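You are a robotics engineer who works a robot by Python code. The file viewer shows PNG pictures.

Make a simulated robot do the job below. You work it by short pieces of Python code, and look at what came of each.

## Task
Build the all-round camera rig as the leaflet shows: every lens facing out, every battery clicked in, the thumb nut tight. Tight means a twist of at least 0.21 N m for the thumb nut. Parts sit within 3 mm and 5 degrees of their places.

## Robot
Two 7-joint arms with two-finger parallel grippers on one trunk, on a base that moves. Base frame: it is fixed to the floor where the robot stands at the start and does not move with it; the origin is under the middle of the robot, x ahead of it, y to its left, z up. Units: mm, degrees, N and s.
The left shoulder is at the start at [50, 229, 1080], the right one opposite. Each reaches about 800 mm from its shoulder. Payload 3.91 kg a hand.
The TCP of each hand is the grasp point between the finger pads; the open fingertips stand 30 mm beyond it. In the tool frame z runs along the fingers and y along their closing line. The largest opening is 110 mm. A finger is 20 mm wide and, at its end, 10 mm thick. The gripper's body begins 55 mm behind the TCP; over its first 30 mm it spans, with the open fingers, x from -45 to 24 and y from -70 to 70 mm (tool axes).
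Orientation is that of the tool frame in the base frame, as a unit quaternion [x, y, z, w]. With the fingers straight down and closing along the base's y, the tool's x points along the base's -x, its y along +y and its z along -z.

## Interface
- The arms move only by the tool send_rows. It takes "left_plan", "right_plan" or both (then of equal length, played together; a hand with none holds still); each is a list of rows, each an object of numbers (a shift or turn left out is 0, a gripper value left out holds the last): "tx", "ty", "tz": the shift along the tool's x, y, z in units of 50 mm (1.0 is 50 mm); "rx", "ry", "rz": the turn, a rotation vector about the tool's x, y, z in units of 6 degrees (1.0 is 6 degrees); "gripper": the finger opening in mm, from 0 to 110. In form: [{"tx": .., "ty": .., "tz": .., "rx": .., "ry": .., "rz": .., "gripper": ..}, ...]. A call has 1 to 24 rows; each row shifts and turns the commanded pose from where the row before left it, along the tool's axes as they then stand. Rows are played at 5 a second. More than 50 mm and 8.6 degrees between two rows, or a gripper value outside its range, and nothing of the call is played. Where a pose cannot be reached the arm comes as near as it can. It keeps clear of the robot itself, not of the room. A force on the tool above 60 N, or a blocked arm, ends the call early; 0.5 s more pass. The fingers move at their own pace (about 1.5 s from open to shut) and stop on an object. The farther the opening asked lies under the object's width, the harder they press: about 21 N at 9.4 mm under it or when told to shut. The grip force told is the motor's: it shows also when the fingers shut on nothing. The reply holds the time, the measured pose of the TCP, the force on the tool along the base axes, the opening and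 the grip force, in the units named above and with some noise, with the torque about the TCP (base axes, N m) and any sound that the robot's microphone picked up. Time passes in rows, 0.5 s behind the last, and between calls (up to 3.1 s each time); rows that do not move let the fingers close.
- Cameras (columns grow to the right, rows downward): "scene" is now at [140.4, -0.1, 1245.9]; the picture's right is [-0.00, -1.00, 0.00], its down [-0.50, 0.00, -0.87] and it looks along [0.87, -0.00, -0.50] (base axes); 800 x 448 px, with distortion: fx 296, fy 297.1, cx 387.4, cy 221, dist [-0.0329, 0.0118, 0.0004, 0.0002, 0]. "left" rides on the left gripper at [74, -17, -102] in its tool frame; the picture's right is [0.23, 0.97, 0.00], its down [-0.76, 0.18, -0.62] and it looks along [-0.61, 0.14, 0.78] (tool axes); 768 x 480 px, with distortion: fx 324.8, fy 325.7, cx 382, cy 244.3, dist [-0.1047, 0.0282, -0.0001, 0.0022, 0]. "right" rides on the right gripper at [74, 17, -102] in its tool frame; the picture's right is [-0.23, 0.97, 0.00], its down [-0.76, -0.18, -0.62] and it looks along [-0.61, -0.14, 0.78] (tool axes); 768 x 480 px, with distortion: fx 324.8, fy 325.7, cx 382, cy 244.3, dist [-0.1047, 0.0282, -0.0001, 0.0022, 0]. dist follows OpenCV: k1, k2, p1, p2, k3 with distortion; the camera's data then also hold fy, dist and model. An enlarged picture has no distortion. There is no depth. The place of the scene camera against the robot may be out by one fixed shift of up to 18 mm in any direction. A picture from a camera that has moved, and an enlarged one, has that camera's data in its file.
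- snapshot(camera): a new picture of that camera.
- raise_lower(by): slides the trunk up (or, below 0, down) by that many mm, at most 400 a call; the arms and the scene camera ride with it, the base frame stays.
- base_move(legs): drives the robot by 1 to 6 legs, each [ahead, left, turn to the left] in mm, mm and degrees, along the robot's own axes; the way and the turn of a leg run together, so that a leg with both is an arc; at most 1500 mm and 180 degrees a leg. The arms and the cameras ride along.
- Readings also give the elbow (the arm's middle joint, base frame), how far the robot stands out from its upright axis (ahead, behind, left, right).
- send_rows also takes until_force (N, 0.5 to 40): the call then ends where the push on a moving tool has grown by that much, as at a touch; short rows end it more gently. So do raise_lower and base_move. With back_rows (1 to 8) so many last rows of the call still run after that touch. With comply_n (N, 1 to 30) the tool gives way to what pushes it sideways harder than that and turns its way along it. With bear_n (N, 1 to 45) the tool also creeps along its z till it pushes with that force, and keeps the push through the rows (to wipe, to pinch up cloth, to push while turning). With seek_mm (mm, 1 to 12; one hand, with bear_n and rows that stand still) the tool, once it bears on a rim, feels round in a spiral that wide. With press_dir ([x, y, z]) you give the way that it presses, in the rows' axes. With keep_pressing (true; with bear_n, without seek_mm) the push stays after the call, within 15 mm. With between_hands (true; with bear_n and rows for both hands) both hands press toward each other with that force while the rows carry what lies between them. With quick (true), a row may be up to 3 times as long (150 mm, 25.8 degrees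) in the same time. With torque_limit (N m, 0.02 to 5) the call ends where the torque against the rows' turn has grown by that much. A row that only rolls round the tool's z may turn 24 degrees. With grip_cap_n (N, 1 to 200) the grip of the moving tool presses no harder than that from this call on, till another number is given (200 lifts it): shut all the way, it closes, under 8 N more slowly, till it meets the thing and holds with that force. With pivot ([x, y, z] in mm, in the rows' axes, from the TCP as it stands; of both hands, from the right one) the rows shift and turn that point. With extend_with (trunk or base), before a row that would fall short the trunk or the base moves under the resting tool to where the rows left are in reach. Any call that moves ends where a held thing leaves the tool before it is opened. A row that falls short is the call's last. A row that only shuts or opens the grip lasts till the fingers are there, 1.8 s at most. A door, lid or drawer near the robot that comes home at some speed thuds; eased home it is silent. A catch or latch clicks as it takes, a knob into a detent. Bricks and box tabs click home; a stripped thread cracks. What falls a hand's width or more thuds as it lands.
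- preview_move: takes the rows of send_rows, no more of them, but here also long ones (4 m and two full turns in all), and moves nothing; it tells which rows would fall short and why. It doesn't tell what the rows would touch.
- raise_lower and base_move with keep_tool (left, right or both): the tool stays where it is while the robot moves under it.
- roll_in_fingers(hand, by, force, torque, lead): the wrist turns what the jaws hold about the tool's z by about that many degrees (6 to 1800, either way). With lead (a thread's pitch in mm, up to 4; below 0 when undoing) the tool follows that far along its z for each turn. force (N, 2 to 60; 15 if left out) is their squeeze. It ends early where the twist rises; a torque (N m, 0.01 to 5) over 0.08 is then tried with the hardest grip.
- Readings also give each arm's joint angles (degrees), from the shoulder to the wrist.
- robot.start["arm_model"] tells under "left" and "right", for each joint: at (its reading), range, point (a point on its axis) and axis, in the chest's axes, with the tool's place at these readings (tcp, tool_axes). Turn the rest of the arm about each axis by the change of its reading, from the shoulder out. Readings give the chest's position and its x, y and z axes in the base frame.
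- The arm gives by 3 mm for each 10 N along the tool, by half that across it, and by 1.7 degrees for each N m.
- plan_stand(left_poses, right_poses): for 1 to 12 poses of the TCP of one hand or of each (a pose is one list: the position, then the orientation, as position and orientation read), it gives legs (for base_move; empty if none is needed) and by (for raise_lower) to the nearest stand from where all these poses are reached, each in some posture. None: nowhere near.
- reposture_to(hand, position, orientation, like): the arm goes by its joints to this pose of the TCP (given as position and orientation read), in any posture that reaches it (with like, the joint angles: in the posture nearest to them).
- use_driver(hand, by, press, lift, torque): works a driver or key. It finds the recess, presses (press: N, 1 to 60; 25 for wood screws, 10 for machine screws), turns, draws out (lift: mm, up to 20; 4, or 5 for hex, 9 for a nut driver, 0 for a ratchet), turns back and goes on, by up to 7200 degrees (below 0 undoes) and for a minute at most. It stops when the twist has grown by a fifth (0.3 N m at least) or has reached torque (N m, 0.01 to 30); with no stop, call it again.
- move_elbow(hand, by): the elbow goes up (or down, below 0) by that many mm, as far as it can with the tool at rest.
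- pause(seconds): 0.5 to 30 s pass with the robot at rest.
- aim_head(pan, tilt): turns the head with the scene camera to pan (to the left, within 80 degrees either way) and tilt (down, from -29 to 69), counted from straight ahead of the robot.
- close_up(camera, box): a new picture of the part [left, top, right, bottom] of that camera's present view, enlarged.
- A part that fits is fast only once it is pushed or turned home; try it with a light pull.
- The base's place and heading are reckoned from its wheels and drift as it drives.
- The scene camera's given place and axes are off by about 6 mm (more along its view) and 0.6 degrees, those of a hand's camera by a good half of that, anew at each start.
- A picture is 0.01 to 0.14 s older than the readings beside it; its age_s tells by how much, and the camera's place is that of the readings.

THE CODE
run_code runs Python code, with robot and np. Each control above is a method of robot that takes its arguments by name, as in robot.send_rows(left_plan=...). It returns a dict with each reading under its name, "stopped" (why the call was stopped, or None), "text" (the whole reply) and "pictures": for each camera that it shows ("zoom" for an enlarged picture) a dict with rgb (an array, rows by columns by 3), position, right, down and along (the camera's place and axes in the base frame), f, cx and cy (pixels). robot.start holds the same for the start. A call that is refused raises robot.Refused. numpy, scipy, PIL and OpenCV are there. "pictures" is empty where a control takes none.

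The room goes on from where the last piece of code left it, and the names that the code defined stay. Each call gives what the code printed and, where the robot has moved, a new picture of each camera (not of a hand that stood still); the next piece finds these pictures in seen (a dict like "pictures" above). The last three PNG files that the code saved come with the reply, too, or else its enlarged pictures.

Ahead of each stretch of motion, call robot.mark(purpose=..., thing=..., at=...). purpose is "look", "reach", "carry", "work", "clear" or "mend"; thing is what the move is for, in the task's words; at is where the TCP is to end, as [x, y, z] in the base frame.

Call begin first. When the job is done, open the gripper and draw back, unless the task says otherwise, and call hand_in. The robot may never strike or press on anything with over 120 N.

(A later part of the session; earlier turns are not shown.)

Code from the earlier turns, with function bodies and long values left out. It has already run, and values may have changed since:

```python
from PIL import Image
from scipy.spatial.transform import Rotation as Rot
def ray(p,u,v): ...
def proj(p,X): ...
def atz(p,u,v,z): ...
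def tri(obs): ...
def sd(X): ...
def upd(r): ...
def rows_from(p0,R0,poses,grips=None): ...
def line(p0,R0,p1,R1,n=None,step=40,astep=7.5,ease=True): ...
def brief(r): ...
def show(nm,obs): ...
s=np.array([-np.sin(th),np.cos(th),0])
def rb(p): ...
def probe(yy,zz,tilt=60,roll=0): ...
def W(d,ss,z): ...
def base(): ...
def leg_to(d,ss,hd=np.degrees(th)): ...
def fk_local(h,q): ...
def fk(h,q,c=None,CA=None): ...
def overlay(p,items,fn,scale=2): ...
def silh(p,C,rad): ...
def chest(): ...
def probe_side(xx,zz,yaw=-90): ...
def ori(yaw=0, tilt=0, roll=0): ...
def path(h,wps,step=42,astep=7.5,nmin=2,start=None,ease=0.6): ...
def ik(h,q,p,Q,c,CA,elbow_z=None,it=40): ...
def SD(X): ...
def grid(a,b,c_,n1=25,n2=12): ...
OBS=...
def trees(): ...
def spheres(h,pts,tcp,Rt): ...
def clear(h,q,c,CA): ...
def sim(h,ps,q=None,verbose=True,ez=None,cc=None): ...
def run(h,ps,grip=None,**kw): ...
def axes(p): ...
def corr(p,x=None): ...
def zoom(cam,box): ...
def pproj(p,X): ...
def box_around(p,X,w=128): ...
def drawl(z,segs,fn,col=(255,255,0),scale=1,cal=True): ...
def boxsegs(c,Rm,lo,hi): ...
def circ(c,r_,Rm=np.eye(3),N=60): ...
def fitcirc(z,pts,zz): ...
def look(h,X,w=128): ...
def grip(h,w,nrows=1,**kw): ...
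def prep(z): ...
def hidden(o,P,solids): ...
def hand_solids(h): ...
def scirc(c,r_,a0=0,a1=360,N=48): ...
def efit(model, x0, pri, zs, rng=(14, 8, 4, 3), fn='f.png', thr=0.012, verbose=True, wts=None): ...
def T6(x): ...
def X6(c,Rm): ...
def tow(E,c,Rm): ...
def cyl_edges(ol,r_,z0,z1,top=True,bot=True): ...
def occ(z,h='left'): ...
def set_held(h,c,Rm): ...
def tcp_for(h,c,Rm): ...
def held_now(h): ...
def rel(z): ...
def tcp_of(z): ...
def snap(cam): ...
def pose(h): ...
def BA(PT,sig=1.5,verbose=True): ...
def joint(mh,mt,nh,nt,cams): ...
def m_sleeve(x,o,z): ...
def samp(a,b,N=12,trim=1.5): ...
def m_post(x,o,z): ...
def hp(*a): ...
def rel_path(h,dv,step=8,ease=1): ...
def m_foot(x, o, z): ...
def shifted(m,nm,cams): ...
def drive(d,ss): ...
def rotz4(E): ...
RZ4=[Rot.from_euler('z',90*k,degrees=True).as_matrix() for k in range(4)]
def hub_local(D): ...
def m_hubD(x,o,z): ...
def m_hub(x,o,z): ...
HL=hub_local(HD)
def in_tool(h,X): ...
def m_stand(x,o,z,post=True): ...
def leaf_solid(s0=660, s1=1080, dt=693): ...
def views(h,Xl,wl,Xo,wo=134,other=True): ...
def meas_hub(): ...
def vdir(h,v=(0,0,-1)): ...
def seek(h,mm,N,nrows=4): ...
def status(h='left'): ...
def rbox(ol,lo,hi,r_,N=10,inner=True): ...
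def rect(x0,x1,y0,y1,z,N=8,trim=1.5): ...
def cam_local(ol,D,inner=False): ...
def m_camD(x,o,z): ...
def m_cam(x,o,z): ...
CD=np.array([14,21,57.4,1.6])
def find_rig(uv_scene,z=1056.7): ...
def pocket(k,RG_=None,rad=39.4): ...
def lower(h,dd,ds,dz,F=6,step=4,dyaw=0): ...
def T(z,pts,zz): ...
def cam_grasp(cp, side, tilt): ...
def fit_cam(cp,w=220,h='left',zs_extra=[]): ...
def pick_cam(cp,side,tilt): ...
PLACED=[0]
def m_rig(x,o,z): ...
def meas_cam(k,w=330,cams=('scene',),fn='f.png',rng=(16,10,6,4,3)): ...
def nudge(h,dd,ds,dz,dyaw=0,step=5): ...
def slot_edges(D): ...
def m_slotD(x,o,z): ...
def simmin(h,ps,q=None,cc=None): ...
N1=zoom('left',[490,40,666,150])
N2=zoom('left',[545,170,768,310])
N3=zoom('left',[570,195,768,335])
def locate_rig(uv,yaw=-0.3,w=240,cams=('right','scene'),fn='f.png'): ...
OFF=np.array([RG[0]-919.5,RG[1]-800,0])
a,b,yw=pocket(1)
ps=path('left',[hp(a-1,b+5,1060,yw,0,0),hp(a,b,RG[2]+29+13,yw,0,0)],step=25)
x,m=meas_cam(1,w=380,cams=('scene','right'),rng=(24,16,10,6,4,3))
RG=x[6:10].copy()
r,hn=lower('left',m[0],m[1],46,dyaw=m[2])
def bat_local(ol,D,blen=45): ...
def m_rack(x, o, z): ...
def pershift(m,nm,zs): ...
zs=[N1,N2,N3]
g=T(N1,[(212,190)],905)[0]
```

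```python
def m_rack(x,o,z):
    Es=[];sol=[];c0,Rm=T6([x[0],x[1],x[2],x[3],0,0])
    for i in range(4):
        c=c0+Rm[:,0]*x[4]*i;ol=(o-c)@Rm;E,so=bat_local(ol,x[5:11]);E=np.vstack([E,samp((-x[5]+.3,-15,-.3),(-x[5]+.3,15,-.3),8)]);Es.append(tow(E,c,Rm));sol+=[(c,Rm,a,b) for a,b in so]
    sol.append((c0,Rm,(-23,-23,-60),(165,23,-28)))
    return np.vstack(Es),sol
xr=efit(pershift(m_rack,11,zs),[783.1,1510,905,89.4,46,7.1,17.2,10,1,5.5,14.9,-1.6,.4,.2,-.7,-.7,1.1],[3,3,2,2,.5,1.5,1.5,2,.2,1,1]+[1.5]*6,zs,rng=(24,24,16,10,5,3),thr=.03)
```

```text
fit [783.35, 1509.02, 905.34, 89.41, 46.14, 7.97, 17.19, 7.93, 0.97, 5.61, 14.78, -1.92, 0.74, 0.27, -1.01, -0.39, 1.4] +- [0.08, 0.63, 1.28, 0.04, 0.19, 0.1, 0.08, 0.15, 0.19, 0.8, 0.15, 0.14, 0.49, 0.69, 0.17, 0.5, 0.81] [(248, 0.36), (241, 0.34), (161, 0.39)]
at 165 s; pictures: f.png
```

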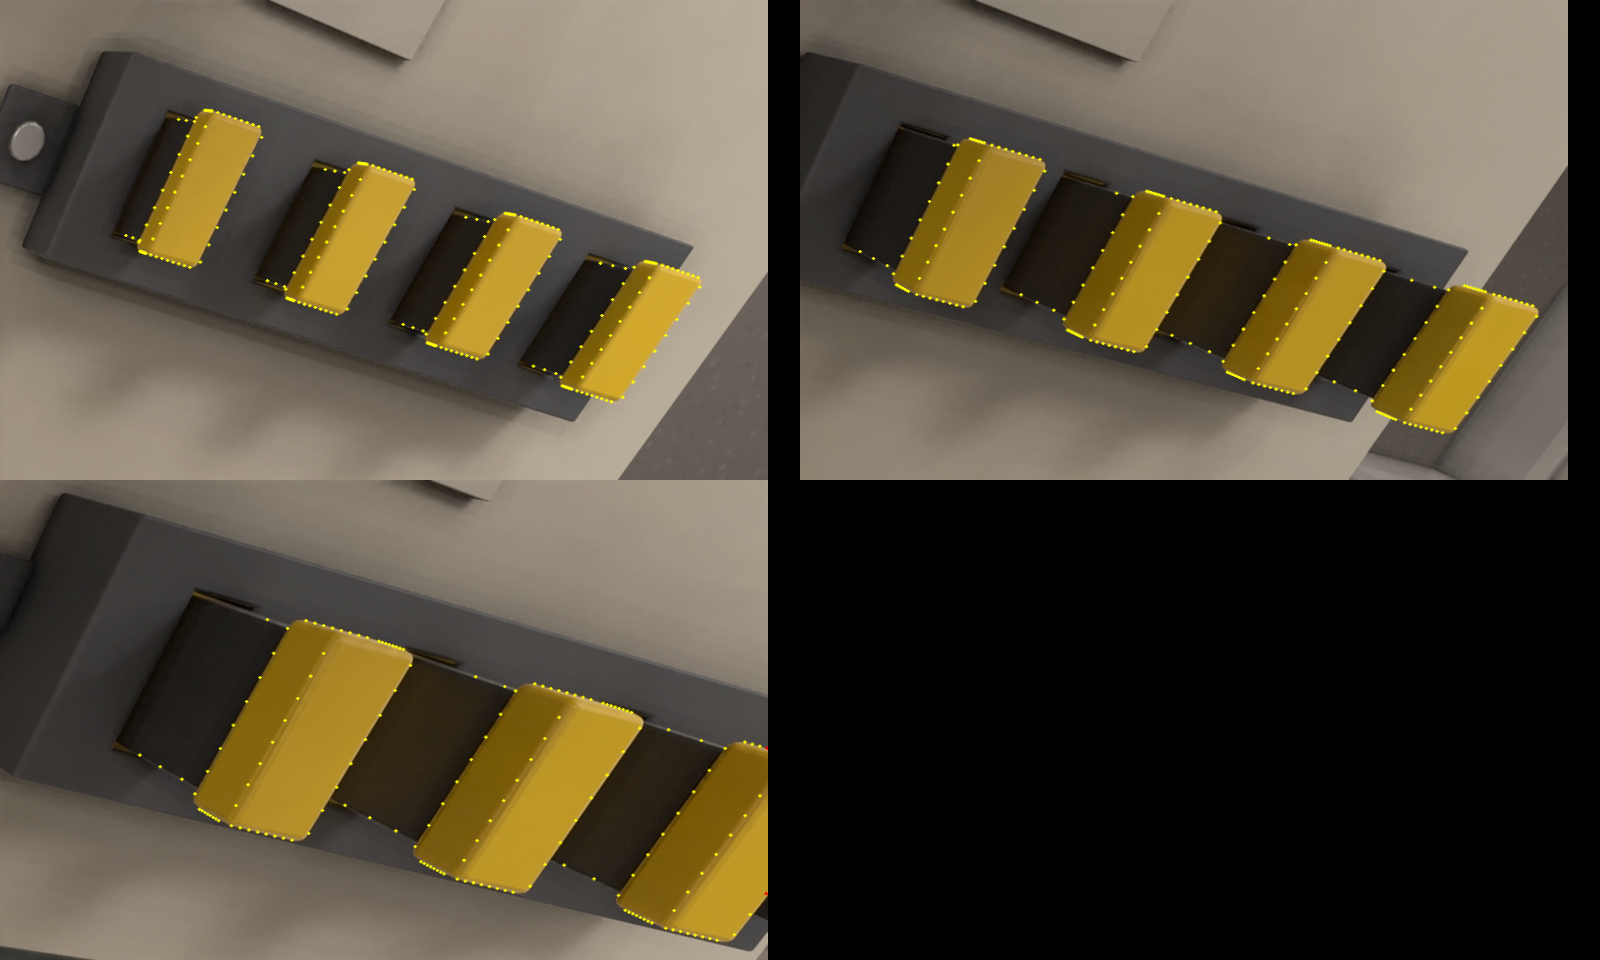

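```python
BD=np.array([7.5,17.2,8.7,1.0,5.5,14.9])
# rack in the room frame (odometry shift taken out)
RACK=np.array([783.3+13,1509.5+2]);print(OFF)
def bat_grasp(d,ss,zt,yaw,tilt=8,depth=6.0):
    Q=ori(yaw,tilt);return W(d,ss,zt-depth)-Q.apply([0,0,30]),Q
OBS['rigwedge']=np.vstack([grid((734,1489,860),(734,1490,860),(650,1489,1035),2,30),grid((720,1240,860),(720,1241,860),(640,1240,1035),2,30)]);TR=trees()
c,CA=chest()
for i in(0,1,3):
 for rs in(1200,1280,1350):
  for tilt in(8,):
    G,Qc=bat_grasp(RACK[0]+OFF[0],RACK[1]+OFF[1]+46.1*i,905.3,-90.6,tilt);dv=W(0,rs-669,0);hs=G@s-(rs-669)
    ps=path('left',[(W(900,850,1100),ori(89,-20)),(W(870,(850+hs)/2,1150),ori(0,-6)),(W(850,hs,1160),ori(-90,8))]);q,i1=simmin('left',ps)
    ps2=path('left',[(G+W(45,0,130),Qc),(G+W(4,0,35),Qc),(G,Qc)],start=(ps[-1][0]+dv,ps[-1][1]))
    q2,i2=simmin('left',ps2,q,(c+dv,CA))
    q3,e=ik('left',q2,G,Qc,c+dv,CA,elbow_z=i2[6][2]+40,it=100);print(i,rs,tilt,len(ps),i2,'raised',clear('left',q3,c+dv,CA)[0],q3.round())
```

```text
[-18.7  -7.7   0. ]
0 1200 8 26 ((1, 'rigleaf', 'fore', 5), 'wall', 108, 'err', np.float64(0.0), 'elb', [554.0, 1679.0, 1256.0], [83.0, 56.0, -112.0, 92.0, 93.0, -58.0, -57.0]) raised (13, 'rigleaf', 'fore') [  97.   51. -132.   92.  103.  -49.  -59.]
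0 1280 8 26 ((10, 'rigleaf', 'fore', 5), 'wall', 108, 'err', np.float64(0.0), 'elb', [589.0, 1727.0, 1251.0], [83.0, 47.0, -111.0, 95.0, 88.0, -58.0, -44.0]) raised (18, 'rigleaf', 'fore') [  94.   43. -128.   95.   97.  -49.  -44.]
0 1350 8 26 ((18, 'rigleaf', 'fore', 5), 'wall', 108, 'err', np.float64(0.0), 'elb', [622.0, 1757.0, 1246.0], [83.0, 38.0, -111.0, 94.0, 87.0, -58.0, -34.0]) raised (24, 'rigleaf', 'fore') [  93.   34. -126.   94.   95.  -49.  -34.]
1 1200 8 26 ((14, 'rigleaf', 'fore', 5), 'wall', 108, 'err', np.float64(0.0), 'elb', [536.0, 1691.0, 1258.0], [83.0, 60.0, -112.0, 88.0, 96.0, -59.0, -66.0]) raised (20, 'rigleaf', 'fore') [  98.   55. -135.   88.  107.  -49.  -68.]
1 1280 8 26 ((27, 'rigleaf', 'fore', 5), 'wall', 108, 'err', np.float64(0.0), 'elb', [568.0, 1747.0, 1254.0], [83.0, 53.0, -112.0, 94.0, 91.0, -58.0, -51.0]) raised (30, 'rigleaf', 'fore') [  96.   48. -130.   94.  100.  -49.  -52.]
1 1350 8 26 ((34, 'rigleaf', 'fore', 5), 'wall', 108, 'err', np.float64(0.0), 'elb', [601.0, 1784.0, 1249.0], [83.0, 44.0, -111.0, 95.0, 88.0, -58.0, -40.0]) raised (36, 'rigleaf', 'fore') [  94.   40. -127.   95.   96.  -49.  -40.]
3 1200 8 26 ((63, 'rigleaf', 'body', 3), 'wall', 108, 'err', np.float64(0.0), 'elb', [514.0, 1704.0, 1259.0], [83.0, 65.0, -112.0, 77.0, 103.0, -60.0, -84.0]) raised (76, 'rigleaf', 'fore') [ 100.   59. -140.   77.  118.  -51.  -88.]
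3 1280 8 26 ((63, 'rigleaf', 'body', 3), 'wall', 108, 'err', np.float64(0.0), 'elb', [532.0, 1773.0, 1258.0], [83.0, 61.0, -112.0, 87.0, 96.0, -59.0, -68.0]) raised (78, 'rigleaf', 'body') [  98.   56. -135.   87.  108.  -49.  -71.]
3 1350 8 26 ((63, 'rigleaf', 'body', 3), 'wall', 108, 'err', np.float64(0.0), 'elb', [558.0, 1825.0, 1255.0], [83.0, 55.0, -112.0, 92.0, 92.0, -58.0, -55.0]) raised (78, 'rigleaf', 'body') [  96.   50. -131.   92.  102.  -49.  -57.]
at 165 s; pictures: none, as the robot has not moved
```

```python
for i,rs,tilt in((0,1350,15),(0,1400,8),(0,1400,15),(0,1400,20),(1,1330,15),(1,1380,12),(2,1280,10),(3,1250,10)):
    G,Qc=bat_grasp(RACK[0]+OFF[0],RACK[1]+OFF[1]+46.1*i,905.3,-90.6,tilt);dv=W(6,rs-669,0);hs=G@s-(rs-669)
    ps=path('left',[(W(900,850,1100),ori(89,-20)),(W(870,(850+hs)/2,1150),ori(0,-6)),(W(850,hs,1160),ori(-90,tilt))]);q,i1=simmin('left',ps)
    ps2=path('left',[(G+W(45,0,130),Qc),(G+W(4,0,35),Qc),(G,Qc)],start=(ps[-1][0]+dv,ps[-1][1]))
    q2,i2=simmin('left',ps2,q,(c+dv,CA))
    q3,e=ik('left',q2,G,Qc,c+dv,CA,elbow_z=i2[6][2]+40,it=100);print(i,rs,tilt,round(hs),i2[0],i2[6],'raised',clear('left',q3,c+dv,CA)[0])
```

```text
0 1350 15 831 (25, 'rigleaf', 'fore', 6) [611.0, 1777.0, 1238.0] raised (29, 'rigleaf', 'fore')
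0 1400 8 777 (24, 'rigleaf', 'fore', 6) [648.0, 1774.0, 1244.0] raised (29, 'rigleaf', 'fore')
0 1400 15 781 (30, 'rigleaf', 'fore', 6) [634.0, 1795.0, 1234.0] raised (33, 'rigleaf', 'fore')
0 1400 20 783 (37, 'rigleaf', 'fore', 6) [624.0, 1807.0, 1226.0] raised (38, 'rigleaf', 'fore')
1 1330 15 897 (38, 'rigleaf', 'body', 4) [580.0, 1790.0, 1243.0] raised (48, 'rigleaf', 'fore')
1 1380 12 845 (38, 'rigleaf', 'body', 4) [610.0, 1809.0, 1243.0] raised (46, 'rigleaf', 'fore')
2 1280 10 990 (40, 'rigleaf', 'body', 4) [547.0, 1767.0, 1256.0] raised (59, 'rigleaf', 'body')
3 1250 10 1066 (67, 'rigleaf', 'body', 4) [523.0, 1752.0, 1258.0] raised (80, 'rigleaf', 'body')
at 165 s; pictures: none, as the robot has not moved
```

```python
for i,rs,tilt in((0,1390,-15),(0,1370,-18),(1,1350,-15),(2,1300,-5),(3,1300,5)):
    G,Qc=bat_grasp(RACK[0]+OFF[0],RACK[1]+OFF[1]+46.1*i,905.3,89.4,tilt);dv=W(6,rs-669,0);hs=G@s-(rs-669)
    ps=path('left',[(W(902,842,1090),ori(89,-20)),(W(850,hs,1160),ori(89.4,tilt))]);q,i1=simmin('left',ps)
    ps2=path('left',[(G+W(50,0,130),Qc),(G+W(5,0,35),Qc),(G,Qc)],start=(ps[-1][0]+dv,ps[-1][1]))
    q2,i2=simmin('left',ps2,q,(c+dv,CA));print(i,rs,tilt,round(hs),i2)
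```

```text
0 1390 -15 791 ((33, 'rigleaf', 'fore', 6), 'wall', 101, 'err', np.float64(0.0), 'elb', [651.0, 1764.0, 1292.0], [94.0, 30.0, -129.0, 95.0, 102.0, -40.0, 145.0])
0 1370 -18 812 ((34, 'rigleaf', 'fore', 6), 'wall', 101, 'err', np.float64(0.0), 'elb', [636.0, 1769.0, 1285.0], [93.0, 36.0, -128.0, 95.0, 104.0, -39.0, 138.0])
1 1350 -15 877 ((42, 'rigleaf', 'body', 4), 'wall', 101, 'err', np.float64(0.0), 'elb', [610.0, 1784.0, 1287.0], [94.0, 44.0, -128.0, 96.0, 103.0, -43.0, 131.0])
2 1300 -5 968 ((46, 'rigleaf', 'body', 4), 'wall', 101, 'err', np.float64(0.0), 'elb', [584.0, 1760.0, 1297.0], [97.0, 50.0, -132.0, 95.0, 97.0, -50.0, 128.0])
3 1300 5 1008 ((56, 'rigleaf', 'fore', 6), 'wall', 101, 'err', np.float64(0.0), 'elb', [586.0, 1758.0, 1306.0], [100.0, 50.0, -136.0, 94.0, 90.0, -54.0, 132.0])
at 165 s; pictures: none, as the robot has not moved
```

```python
TILT=-16
ps=path('left',[(W(902,842,1090),ori(89,-20)),(W(850,805,1160),ori(89.4,TILT))])
r=run('left',ps,grip=54)
G,Qc=bat_grasp(RACK[0]+OFF[0],RACK[1]+OFF[1],905.3,89.4,TILT)
robot.mark(purpose='reach',thing='battery',at=G.tolist())
r=drive(328,1360)
```

```text
left t 166.3 | tcp [ 846.3  807.  1159.6] yaw,tilt,roll [89.33, -15.67, -0.09] open 54.4 grip 0.0 F [-0.1  0.4  0.6] T [-0.02, 0.02, -0.02]
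   q [112.4, 33.1, -113.6, 83.5, 121.8, -71.0, 131.3] clear ((90, 'post', 'tip'), (106, 'body'), array([ 621.4, 1052.1, 1379.9])) chest [ 321.   667.5 1284.5]
left t 172.9 | tcp [ 843.7 1520.2 1161.1] yaw,tilt,roll [89.87, -15.83, 0.04] open 54.4 grip 0.2 F [ 0.4 -0.2 -0.1] T [-0.03, 0.03, 0.02]
   q [112.3, 33.0, -113.6, 83.4, 121.9, -71.1, 131.2] clear ((118, 'rigleaf', 'body'), (109, 'body'), array([ 616.4, 1764.4, 1379.5])) chest [ 319.5 1377.4 1284.3]
base [ 319.2 1375.6    0. ] -40.4
at 173 s; pictures: scene, right, left
```

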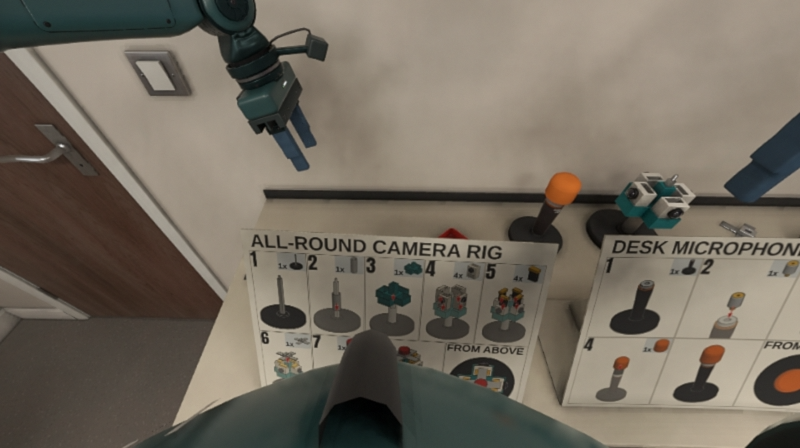

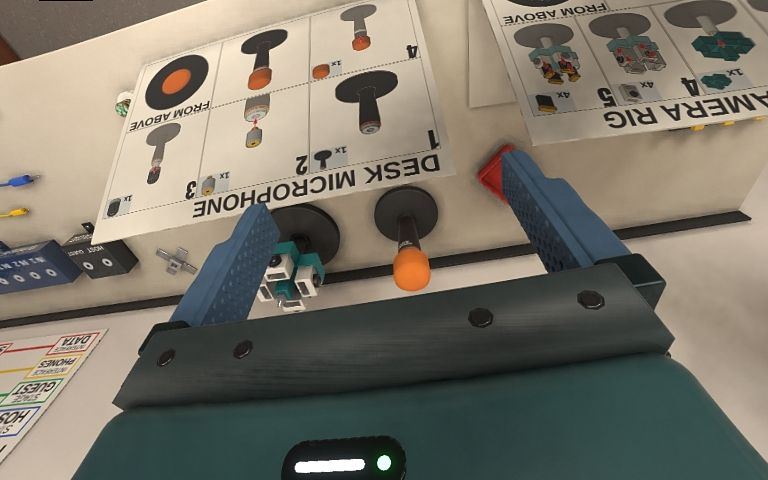

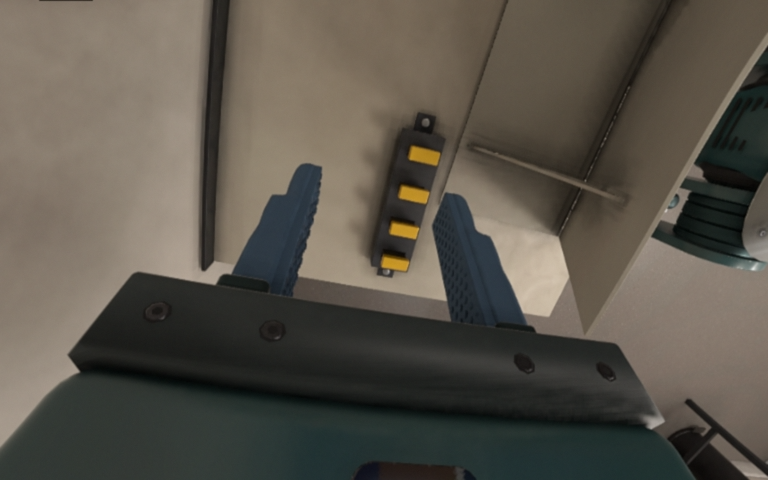

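```python
lf=snap('left');g=T(lf,[(424,156),(414,194),(404,230),(395,263)],905.3);print(g)
print('leaf',T(snap('scene'),[(241,229),(559,244)],1123),T(lf,[(586,335)],1123))
N4=occ(zoom('left',[290,125,530,275]))
xr=efit(m_rack,[g[0][0],g[0][1],905.3,89.4,46.1,*BD],[3,3,1,2,.1,1,.5,1,.2,.5,.3],[N4],rng=(12,8,5,3),thr=.03)
```

```text
[array([ 779.6, 1512. ,  905.3]), array([ 779.8, 1557.1,  905.3]), array([ 780.7, 1603.3,  905.3]), array([ 781.3, 1649.3,  905.3])]
leaf [array([ 693.2, 1576.1, 1123. ]), array([ 672.2, 1154.2, 1123. ])] [array([ 693. , 1575.8, 1123. ])]
fit [779.19, 1511.86, 906.38, 89.22, 46.19, 7.55, 17.11, 8.83, 1.02, 5.45, 14.88] +- [0.25, 0.19, 0.75, 0.11, 0.08, 0.11, 0.12, 0.62, 0.19, 0.41, 0.26] [(233, 0.19)]
at 173 s; pictures: f.png
```

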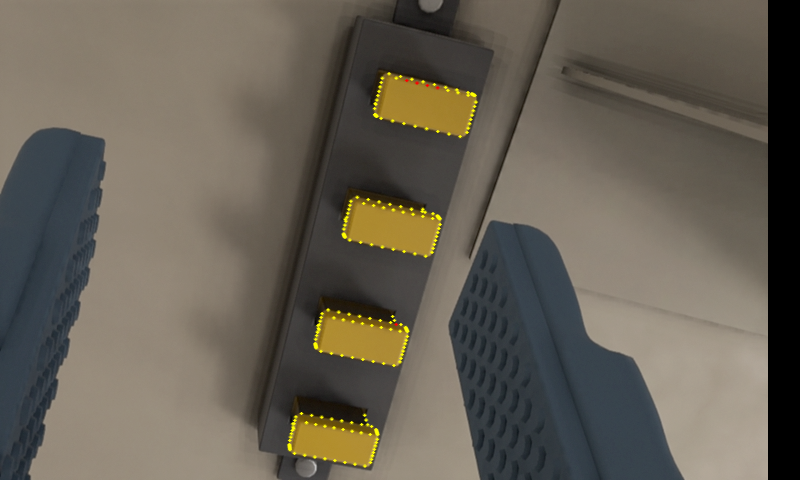

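```python
BD=np.array([7.5,17.1,8.9,1.0,5.5,14.9]);OFF=np.array([-15,-1,0.])
G,Qc=bat_grasp(xr[0],xr[1],905.5,xr[3],TILT)
ps=path('left',[(G+W(48,0,130),Qc),(G+W(4,0,32),Qc)]);sim('left',ps+[(G,Qc)])
r=run('left',ps,grip=52)
def fit_rack(xr,i0,fn='f.png',w=330):
    def m(x,o,z):
        Es=[];sol=[];c0,Rm=T6([x[0],x[1],x[2],x[3],0,0])
        for i in range(i0,4):
            c=c0+Rm[:,0]*46.15*i;E,so=bat_local((o-c)@Rm,BD);Es.append(tow(E,c,Rm));sol+=[(c,Rm,a,b) for a,b in so]
        sol.append((c0,Rm,(-23,-23,-60),(165,23,-28)))
        return np.vstack(Es),sol
    z=occ(look('left',W(xr[0],xr[1]+46*i0+(25 if i0<3 else 0),900),w))
    return efit(m,xr[:4],[3,3,1.5,2],[z],rng=(18,12,8,5,3),thr=.03,fn=fn)
xr=fit_rack(xr,0)
z=zoom('scene',[170,160,340,255]);Image.fromarray(z['rgb']).save('g.png')
```

```text
0 [ 842. 1520. 1136.] err 0.0 (99, 'rigleaf', 'body') wall (114, 'body') elb [ 619. 1767. 1369.] [ 110.   33. -115.   84.  120.  -68.  131.]
1 [ 835. 1520. 1094.] err 0.0 (74, 'rigleaf', 'body') wall (120, 'body') elb [ 622. 1769. 1353.] [ 107.   34. -117.   87.  118.  -63.  131.]
2 [ 826. 1520. 1054.] err 0.0 (63, 'rigleaf', 'body') wall (129, 'body') elb [ 625. 1771. 1337.] [ 103.   34. -119.   89.  115.  -58.  132.]
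3 [ 813. 1520. 1016.] err 0.0 (50, 'rigleaf', 'body') wall (142, 'body') elb [ 626. 1773. 1321.] [ 100.   35. -121.   91.  112.  -53.  134.]
4 [ 794. 1520.  978.] err 0.0 (47, 'rigleaf', 'body') wall (161, 'body') elb [ 627. 1774. 1307.] [  97.   35. -124.   93.  108.  -48.  136.]
5 [ 783. 1520.  960.] err 0.0 (43, 'rigleaf', 'fore') wall (172, 'body') elb [ 627. 1775. 1300.] [  96.   35. -125.   95.  105.  -45.  138.]
6 [ 779. 1520.  928.] err 0.0 (29, 'rigleaf', 'fore') wall (176, 'body') elb [ 631. 1769. 1283.] [  92.   34. -126.   93.  103.  -42.  138.]
left t 175.3 | tcp [ 783.6 1519.4  961.9] yaw,tilt,roll [89.35, -16.26, 0.09] open 52.4 grip 0.1 F [-0.2  0.5  0.8] T [-0.03, -0.02, 0.02]
   q [96.2, 35.1, -124.4, 94.9, 105.6, -46.2, 138.1] clear ((43, 'rigleaf', 'fore'), (172, 'body'), array([ 625.6, 1776. , 1297.6])) chest [ 318.9 1377.5 1280.4]
fit [777.92, 1509.99, 907.0, 89.22] +- [0.14, 0.18, 0.54, 0.21] [(100, 0.13)]
at 175 s; pictures: scene, left, f.png, g.png
```

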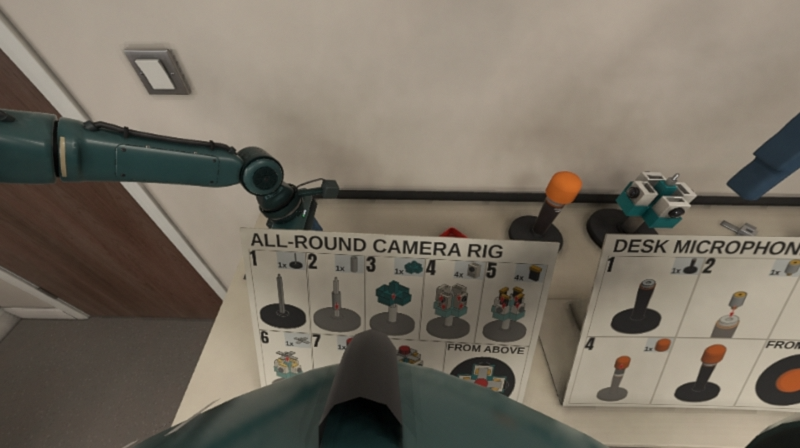

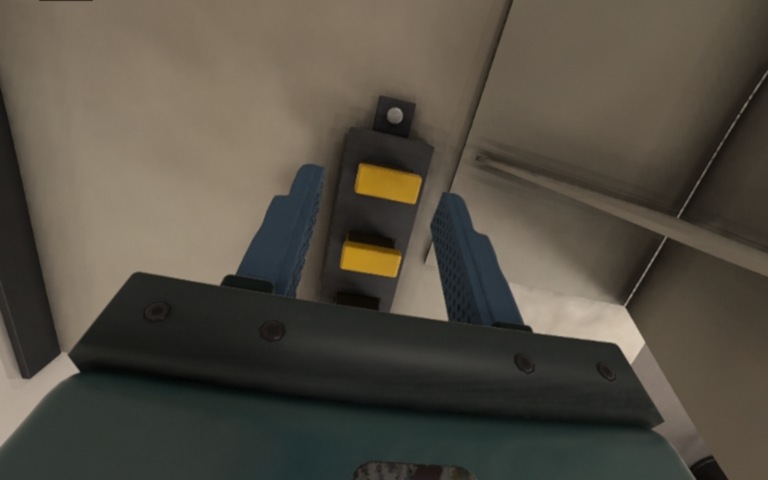

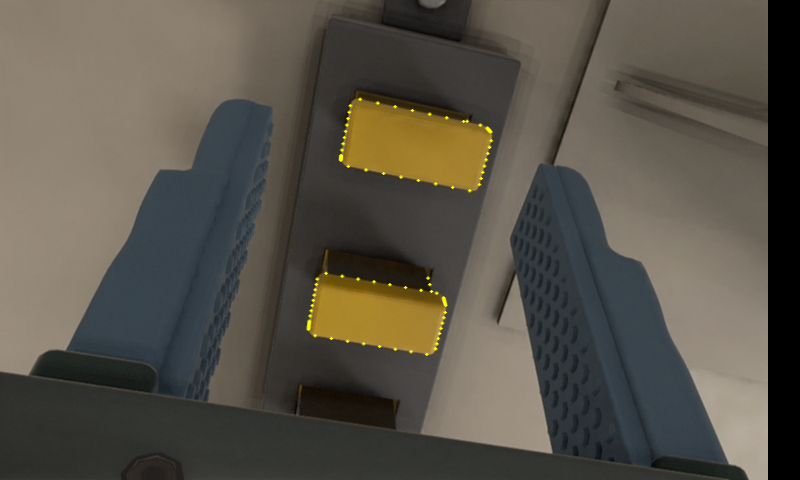

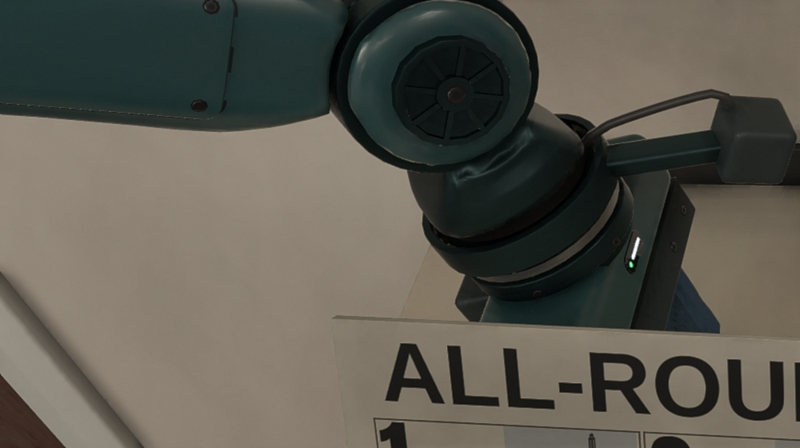

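```python
def rack_pos(xr,i):
    c0,Rm=T6([xr[0],xr[1],xr[2],xr[3],0,0]);return c0+Rm[:,0]*46.15*i
def bat_down(xr,i,tilt,depth=5.5):
    X=SD(rack_pos(xr,i))[0];G,Qc=bat_grasp(X[0],X[1],X[2],xr[3],tilt,depth)
    r=run('left',path('left',[(G+[0,0,16],Qc),(G,Qc)],step=10),grip=48)
    xr=fit_rack(xr,i);p,Q=pose('left');tip=p+Q.apply([0,0,30]);e=SD(rack_pos(xr,i)-tip)[0];print('cap top minus tip centre (d,s,z)',e)
    return xr,e
xr,e=bat_down(xr,0,TILT)
```

```text
left t 176.6 | tcp [ 778.2 1517.2  932.1] yaw,tilt,roll [89.39, -15.7, 0.03] open 48.5 grip 0.0 F [0.3 0.4 0.4] T [-0.01, 0.01, -0.02]
   q [92.6, 33.2, -126.3, 93.1, 103.0, -42.4, 139.2] clear ((29, 'rigleaf', 'fore'), (177, 'body'), array([ 632.6, 1768.7, 1286.1])) chest [ 320.1 1378.6 1285.6]
fit [778.81, 1509.83, 908.53, 89.26] +- [0.11, 0.18, 0.54, 0.2] [(90, 0.24)]
cap top minus tip centre (d,s,z) [0.7 0.7 5.3]
at 177 s; pictures: scene, left, f.png
```

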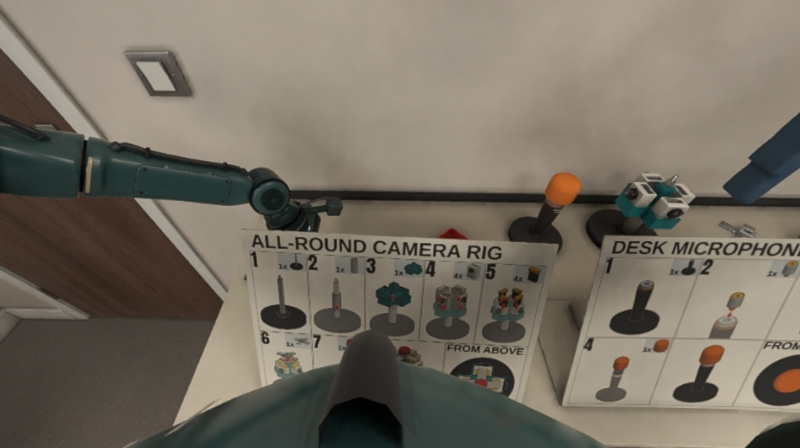

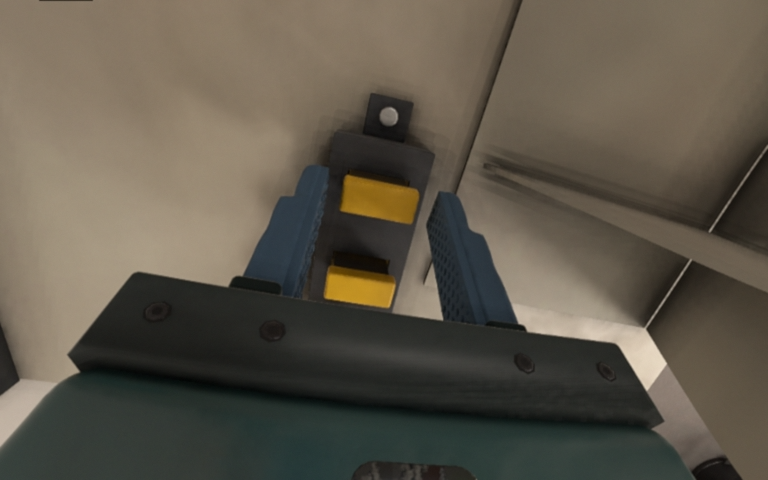

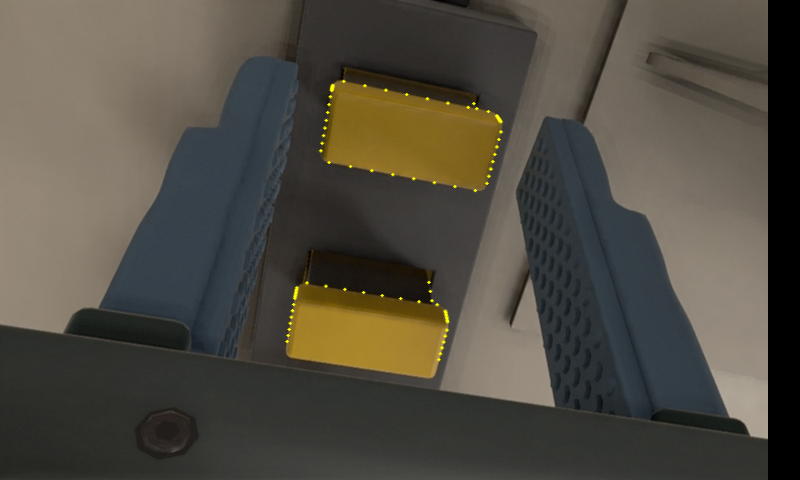

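```python
r=grip('left',0)
def m_bat(x,o,z):
    c,Rm=T6(x[:6]);E,so=bat_local((o-c)@Rm,BD,BLEN);return tow(E,c,Rm),[(c,Rm,a,b) for a,b in so]
BLEN=44
set_held('left',rack_pos(xr,0)-W(e[0],0,0),T6([0,0,0,xr[3],0,0])[1])
robot.mark(purpose='carry',thing='battery',at=W(901,836,1052).tolist())
if 31<r['left_opening']<36:
    r=run('left',rel_path('left',(0,0,26),step=7),until_force=8)
    z=occ(look('left',W(*held_now('left')[:3])-[0,0,10],200));Image.fromarray(z['rgb']).save('g.png')
```

```text
left t 177.3 | tcp [ 778.2 1517.2  932. ] yaw,tilt,roll [89.38, -15.7, 0.02] open 33.2 grip 21.2 F [-0.5  0.7  0.6] T [0.0, -0.01, -0.02]
   q [92.6, 33.2, -126.3, 93.1, 103.0, -42.4, 139.2] clear ((29, 'rigleaf', 'fore'), (176, 'body'), array([ 632.7, 1768.7, 1285.9])) chest [ 320.2 1378.6 1285.5]
   >> left_mean force: [-0.05, -0.15, 0.14]
   >> right_mean force: [-0.34, -0.09, 0.02]
left t 178.7 | tcp [ 776.3 1519.6  956.8] yaw,tilt,roll [89.3, -15.68, -0.03] open 33.2 grip 21.0 F [-0.1 -0.5 -0.7] T [-0.03, -0.02, -0.01]
   q [95.6, 34.9, -125.1, 95.8, 103.7, -45.2, 140.0] clear ((38, 'rigleaf', 'fore'), (177, 'body'), array([ 627.5, 1776.4, 1299.8])) chest [ 320.2 1378.6 1285.5]
at 179 s; pictures: scene, left, g.png
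```

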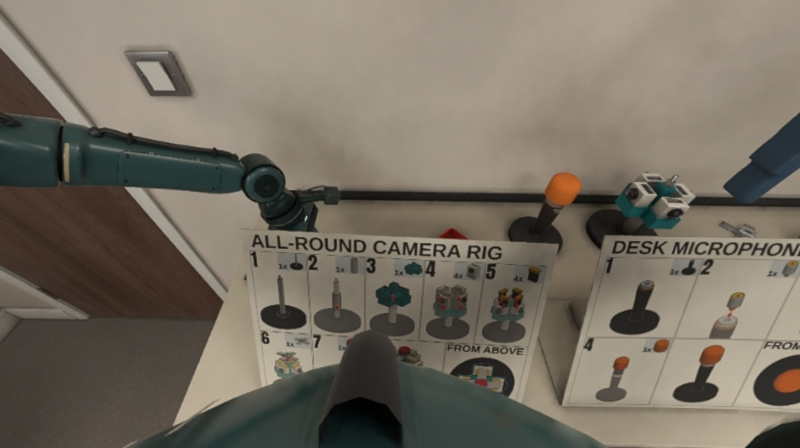

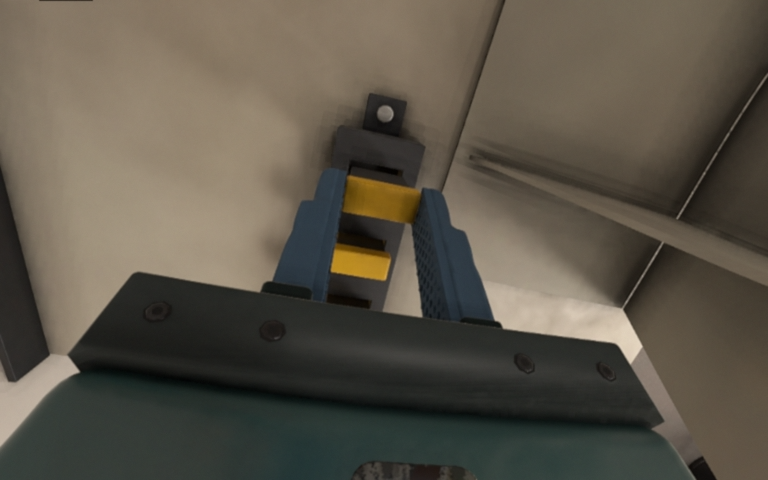

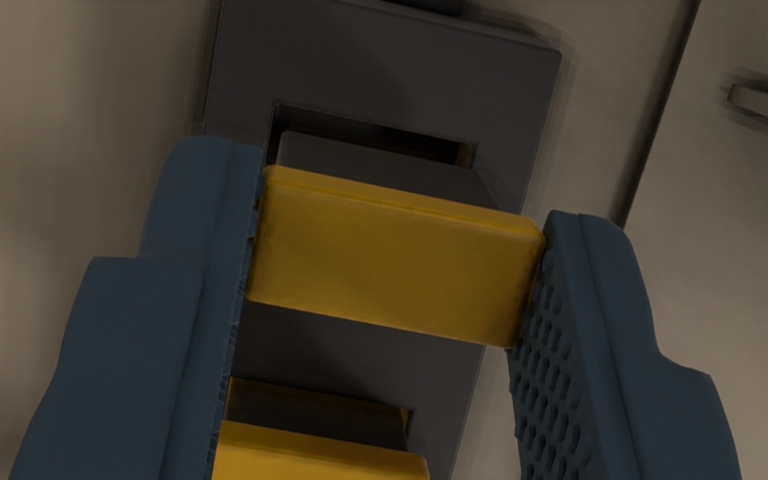

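```python
def hcur(h='left'): return held_now(h)
h0=held_now('left');yb=h0[3]
ps=path('left',[hp(h0[0]+4,h0[1],h0[2]+22,yb,0,0),hp(835,1515,1045,yb,0,0),hp(885,1545,1140,89,0,0)]);print(simmin('left',ps)[1])
r=run('left',ps)
OFF=np.array([-18,-7,0.]);r=drive(322,685)
```

```text
((34, 'rigleaf', 'body', 0), 'wall', 70, 'err', np.float64(0.0), 'elb', [627.0, 1755.0, 1369.0], [109.0, 31.0, -113.0, 70.0, 123.0, -76.0, 121.0])
left t 180.5 | tcp [ 888.1 1553.5 1163.3] yaw,tilt,roll [88.74, -15.83, 0.14] open 33.2 grip 21.8 F [ 1.   0.4 -0.8] T [0.01, 0.02, 0.0]
   q [108.4, 30.5, -111.2, 68.3, 122.7, -77.3, 119.9] clear ((157, 'rigleaf', 'body'), (66, 'body'), array([ 628.6, 1753.9, 1364.4])) chest [ 319.6 1378.8 1283.9]
left t 187.0 | tcp [ 892.3  831.2 1163.9] yaw,tilt,roll [88.35, -15.78, 0.05] open 33.2 grip 20.8 F [-0.3  0.2  0.7] T [-0.05, 0.0, -0.01]
   q [108.4, 30.5, -111.3, 68.4, 122.7, -77.3, 120.0] clear ((83, 'post', 'tip'), (59, 'body'), array([ 634. , 1032.2, 1364.8])) chest [ 322.5  659.4 1284.2]
base [320.2 659.9   0. ] -40.5
at 187 s; pictures: scene, right, left
```

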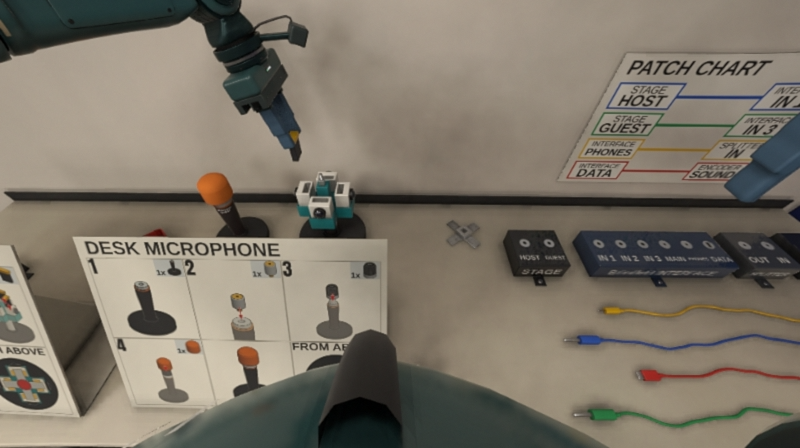

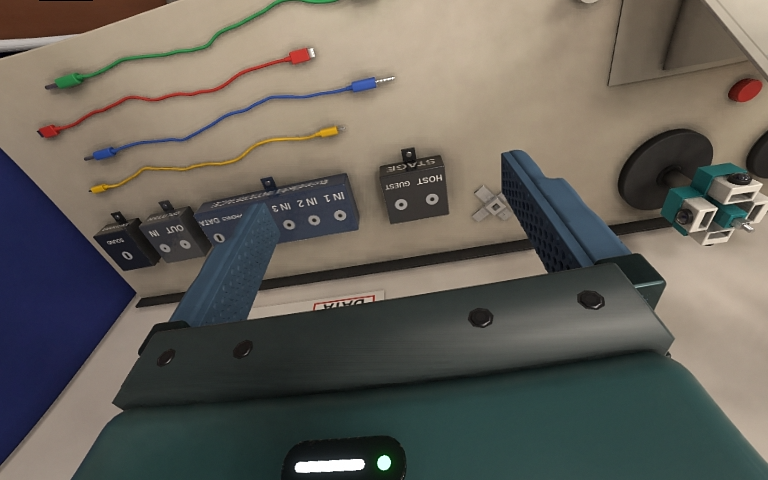

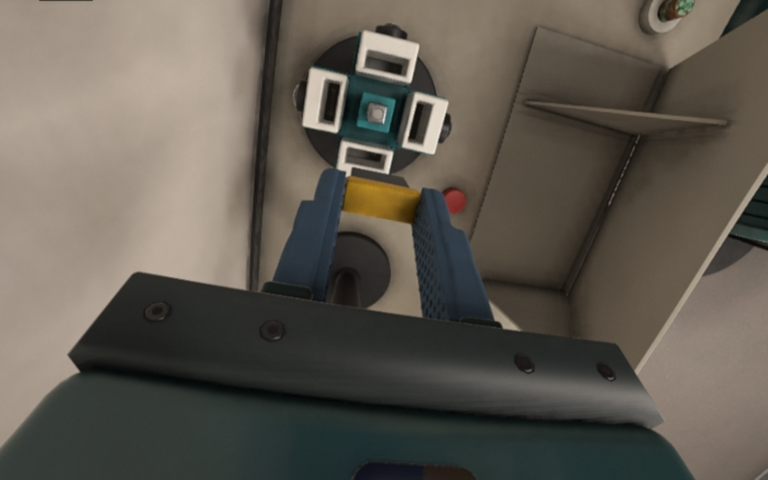

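```python
def m_batL(x,o,z):
    c,Rm=T6(x[:6]);D=BD.copy();D[4],D[5]=x[7],x[8];E,so=bat_local((o-c)@Rm,D,x[6]);return tow(E,c,Rm),[(c,Rm,a,b) for a,b in so]
h0=held_now('left');X=W(*h0[:3])-[0,0,20];print(np.round(h0,2))
zb=[occ(look('left',X+[0,0,15],170)),occ(look('scene',X,134))]
xb=efit(shifted(m_batL,9,['scene']),np.r_[h0,44,5.5,14.9,-1,-.5,1.5],[1,1,1,.7,2,1,3,.4,.3,1.5,1.5,1.5],zb,rng=(14,10,6,4,3),fn='g.png')
SLOT=np.array([-3.8,6.05,15.8,1.7])
FILLED=[]
def m_full(x,o,z):
    # x: rig d,s,z,yaw ; per camera radial, tangential, yaw
    c,Rm=T6([*x[:4],0,0]);Es=[tow(HL[0],c,Rm),tow(scirc([0,0,99.4],2.8,N=16),c,Rm)];sol=[(c,Rm,lo,hi) for lo,hi in HL[1]]+[(c,Rm,(-5.5,-5.5,0),(5.5,5.5,85.2)),(c,Rm,(-3.6,-3.6,0),(3.6,3.6,98.9))]
    for k in range(4):
        ck,Rk=campose(x,k);E,so=cam_local((o-ck)@Rk,CD);E=np.vstack([E,slot_edges(SLOT)]);Es.append(tow(E,ck,Rk))
        sol+=[(ck,Rk,(-13.3,-20.3,.7),(13.3,20.3,53.5)),(ck,Rk,(5,-20.3,50),(13.3,20.3,56.7)),(ck,Rk,(13,-11,27),(22,11,50))]
        if k in FILLED: sol.append((ck,Rk,(-11.6,-17.4,54),(4,17.4,67)))
    return np.vstack(Es),sol
def campose(x,k):
    c,Rm=T6([*x[:4],0,0]);Rk=Rm@RZ4[k];a=x[4+3*k:7+3*k]
    return c+Rk@[39.4+a[0],a[1],4.0],Rk@Rot.from_euler('z',a[2],degrees=True).as_matrix()
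def slotpose(x,k):
    ck,Rk=campose(x,k);return X6(ck+Rk@[SLOT[0],0,57.4],Rk)
FP=[.5,.5,.7]*4
def held_solid(h='left'):
    c,Rm=T6(held_now(h));return [(c,Rm,(-8.5,-18,-10),(8.5,18,1)),(c,Rm,(-6.5,-16,-BLEN-1),(6.5,16,0))]
def locate_full(uv,yaw,w=230,cams=('right','scene'),fn='f.png',g=None,extra=[]):
    if g is None: g=SD(atz(corr(snap('left')),*uv,1056.7))[0]
    zs=[occ(look('left',W(g[0],g[1],1015),w))]+[z for z in views('left',[],[],W(g[0],g[1],1005),140) if z['cam'] in cams]
    for z in zs: z['occ']+=extra
    x=efit(shifted(m_full,16,['right','scene']),np.r_[g[:2],957.8,yaw,np.zeros(12),0,-3,1.5,-1,-.3,1.5],[3,3,1,1.5]+FP+[2.5]*6,zs,rng=(14,10,6,4,3),fn=fn);return x[:16]
RF=locate_full((376,114),-.7,extra=held_solid());RG=RF[:4].copy()
```

```text
[ 892.   823.8 1140.4   88.2    0.1    0. ]
fit [892.06, 823.69, 1140.46, 88.38, 0.18, -0.19, 43.43, 5.33, 14.9, -0.03, -0.72, 2.67] +- [0.46, 0.28, 0.8, 0.39, 0.49, 0.68, 0.92, 0.2, 0.14, 1.3, 0.46, 1.04] [(34, 0.3), (36, 0.16)]
fit [895.9, 788.25, 957.8, -1.77, -0.29, 0.04, 0.06, -0.2, -0.45, 0.17, -0.39, 0.06, -0.14, -0.22, -0.41, 0.51, -0.6, -3.68, 1.62, -0.27, -0.97, 1.12] +- [0.08, 0.08, 0.41, 0.1, 0.13, 0.14, 0.4, 0.13, 0.16, 0.44, 0.13, 0.12, 0.42, 0.11, 0.13, 0.39, 0.48, 0.6, 0.61, 0.75, 0.24, 0.74] [(433, 0.5), (387, 0.62), (431, 0.49)]
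at 187 s; pictures: g.png, f.png
```

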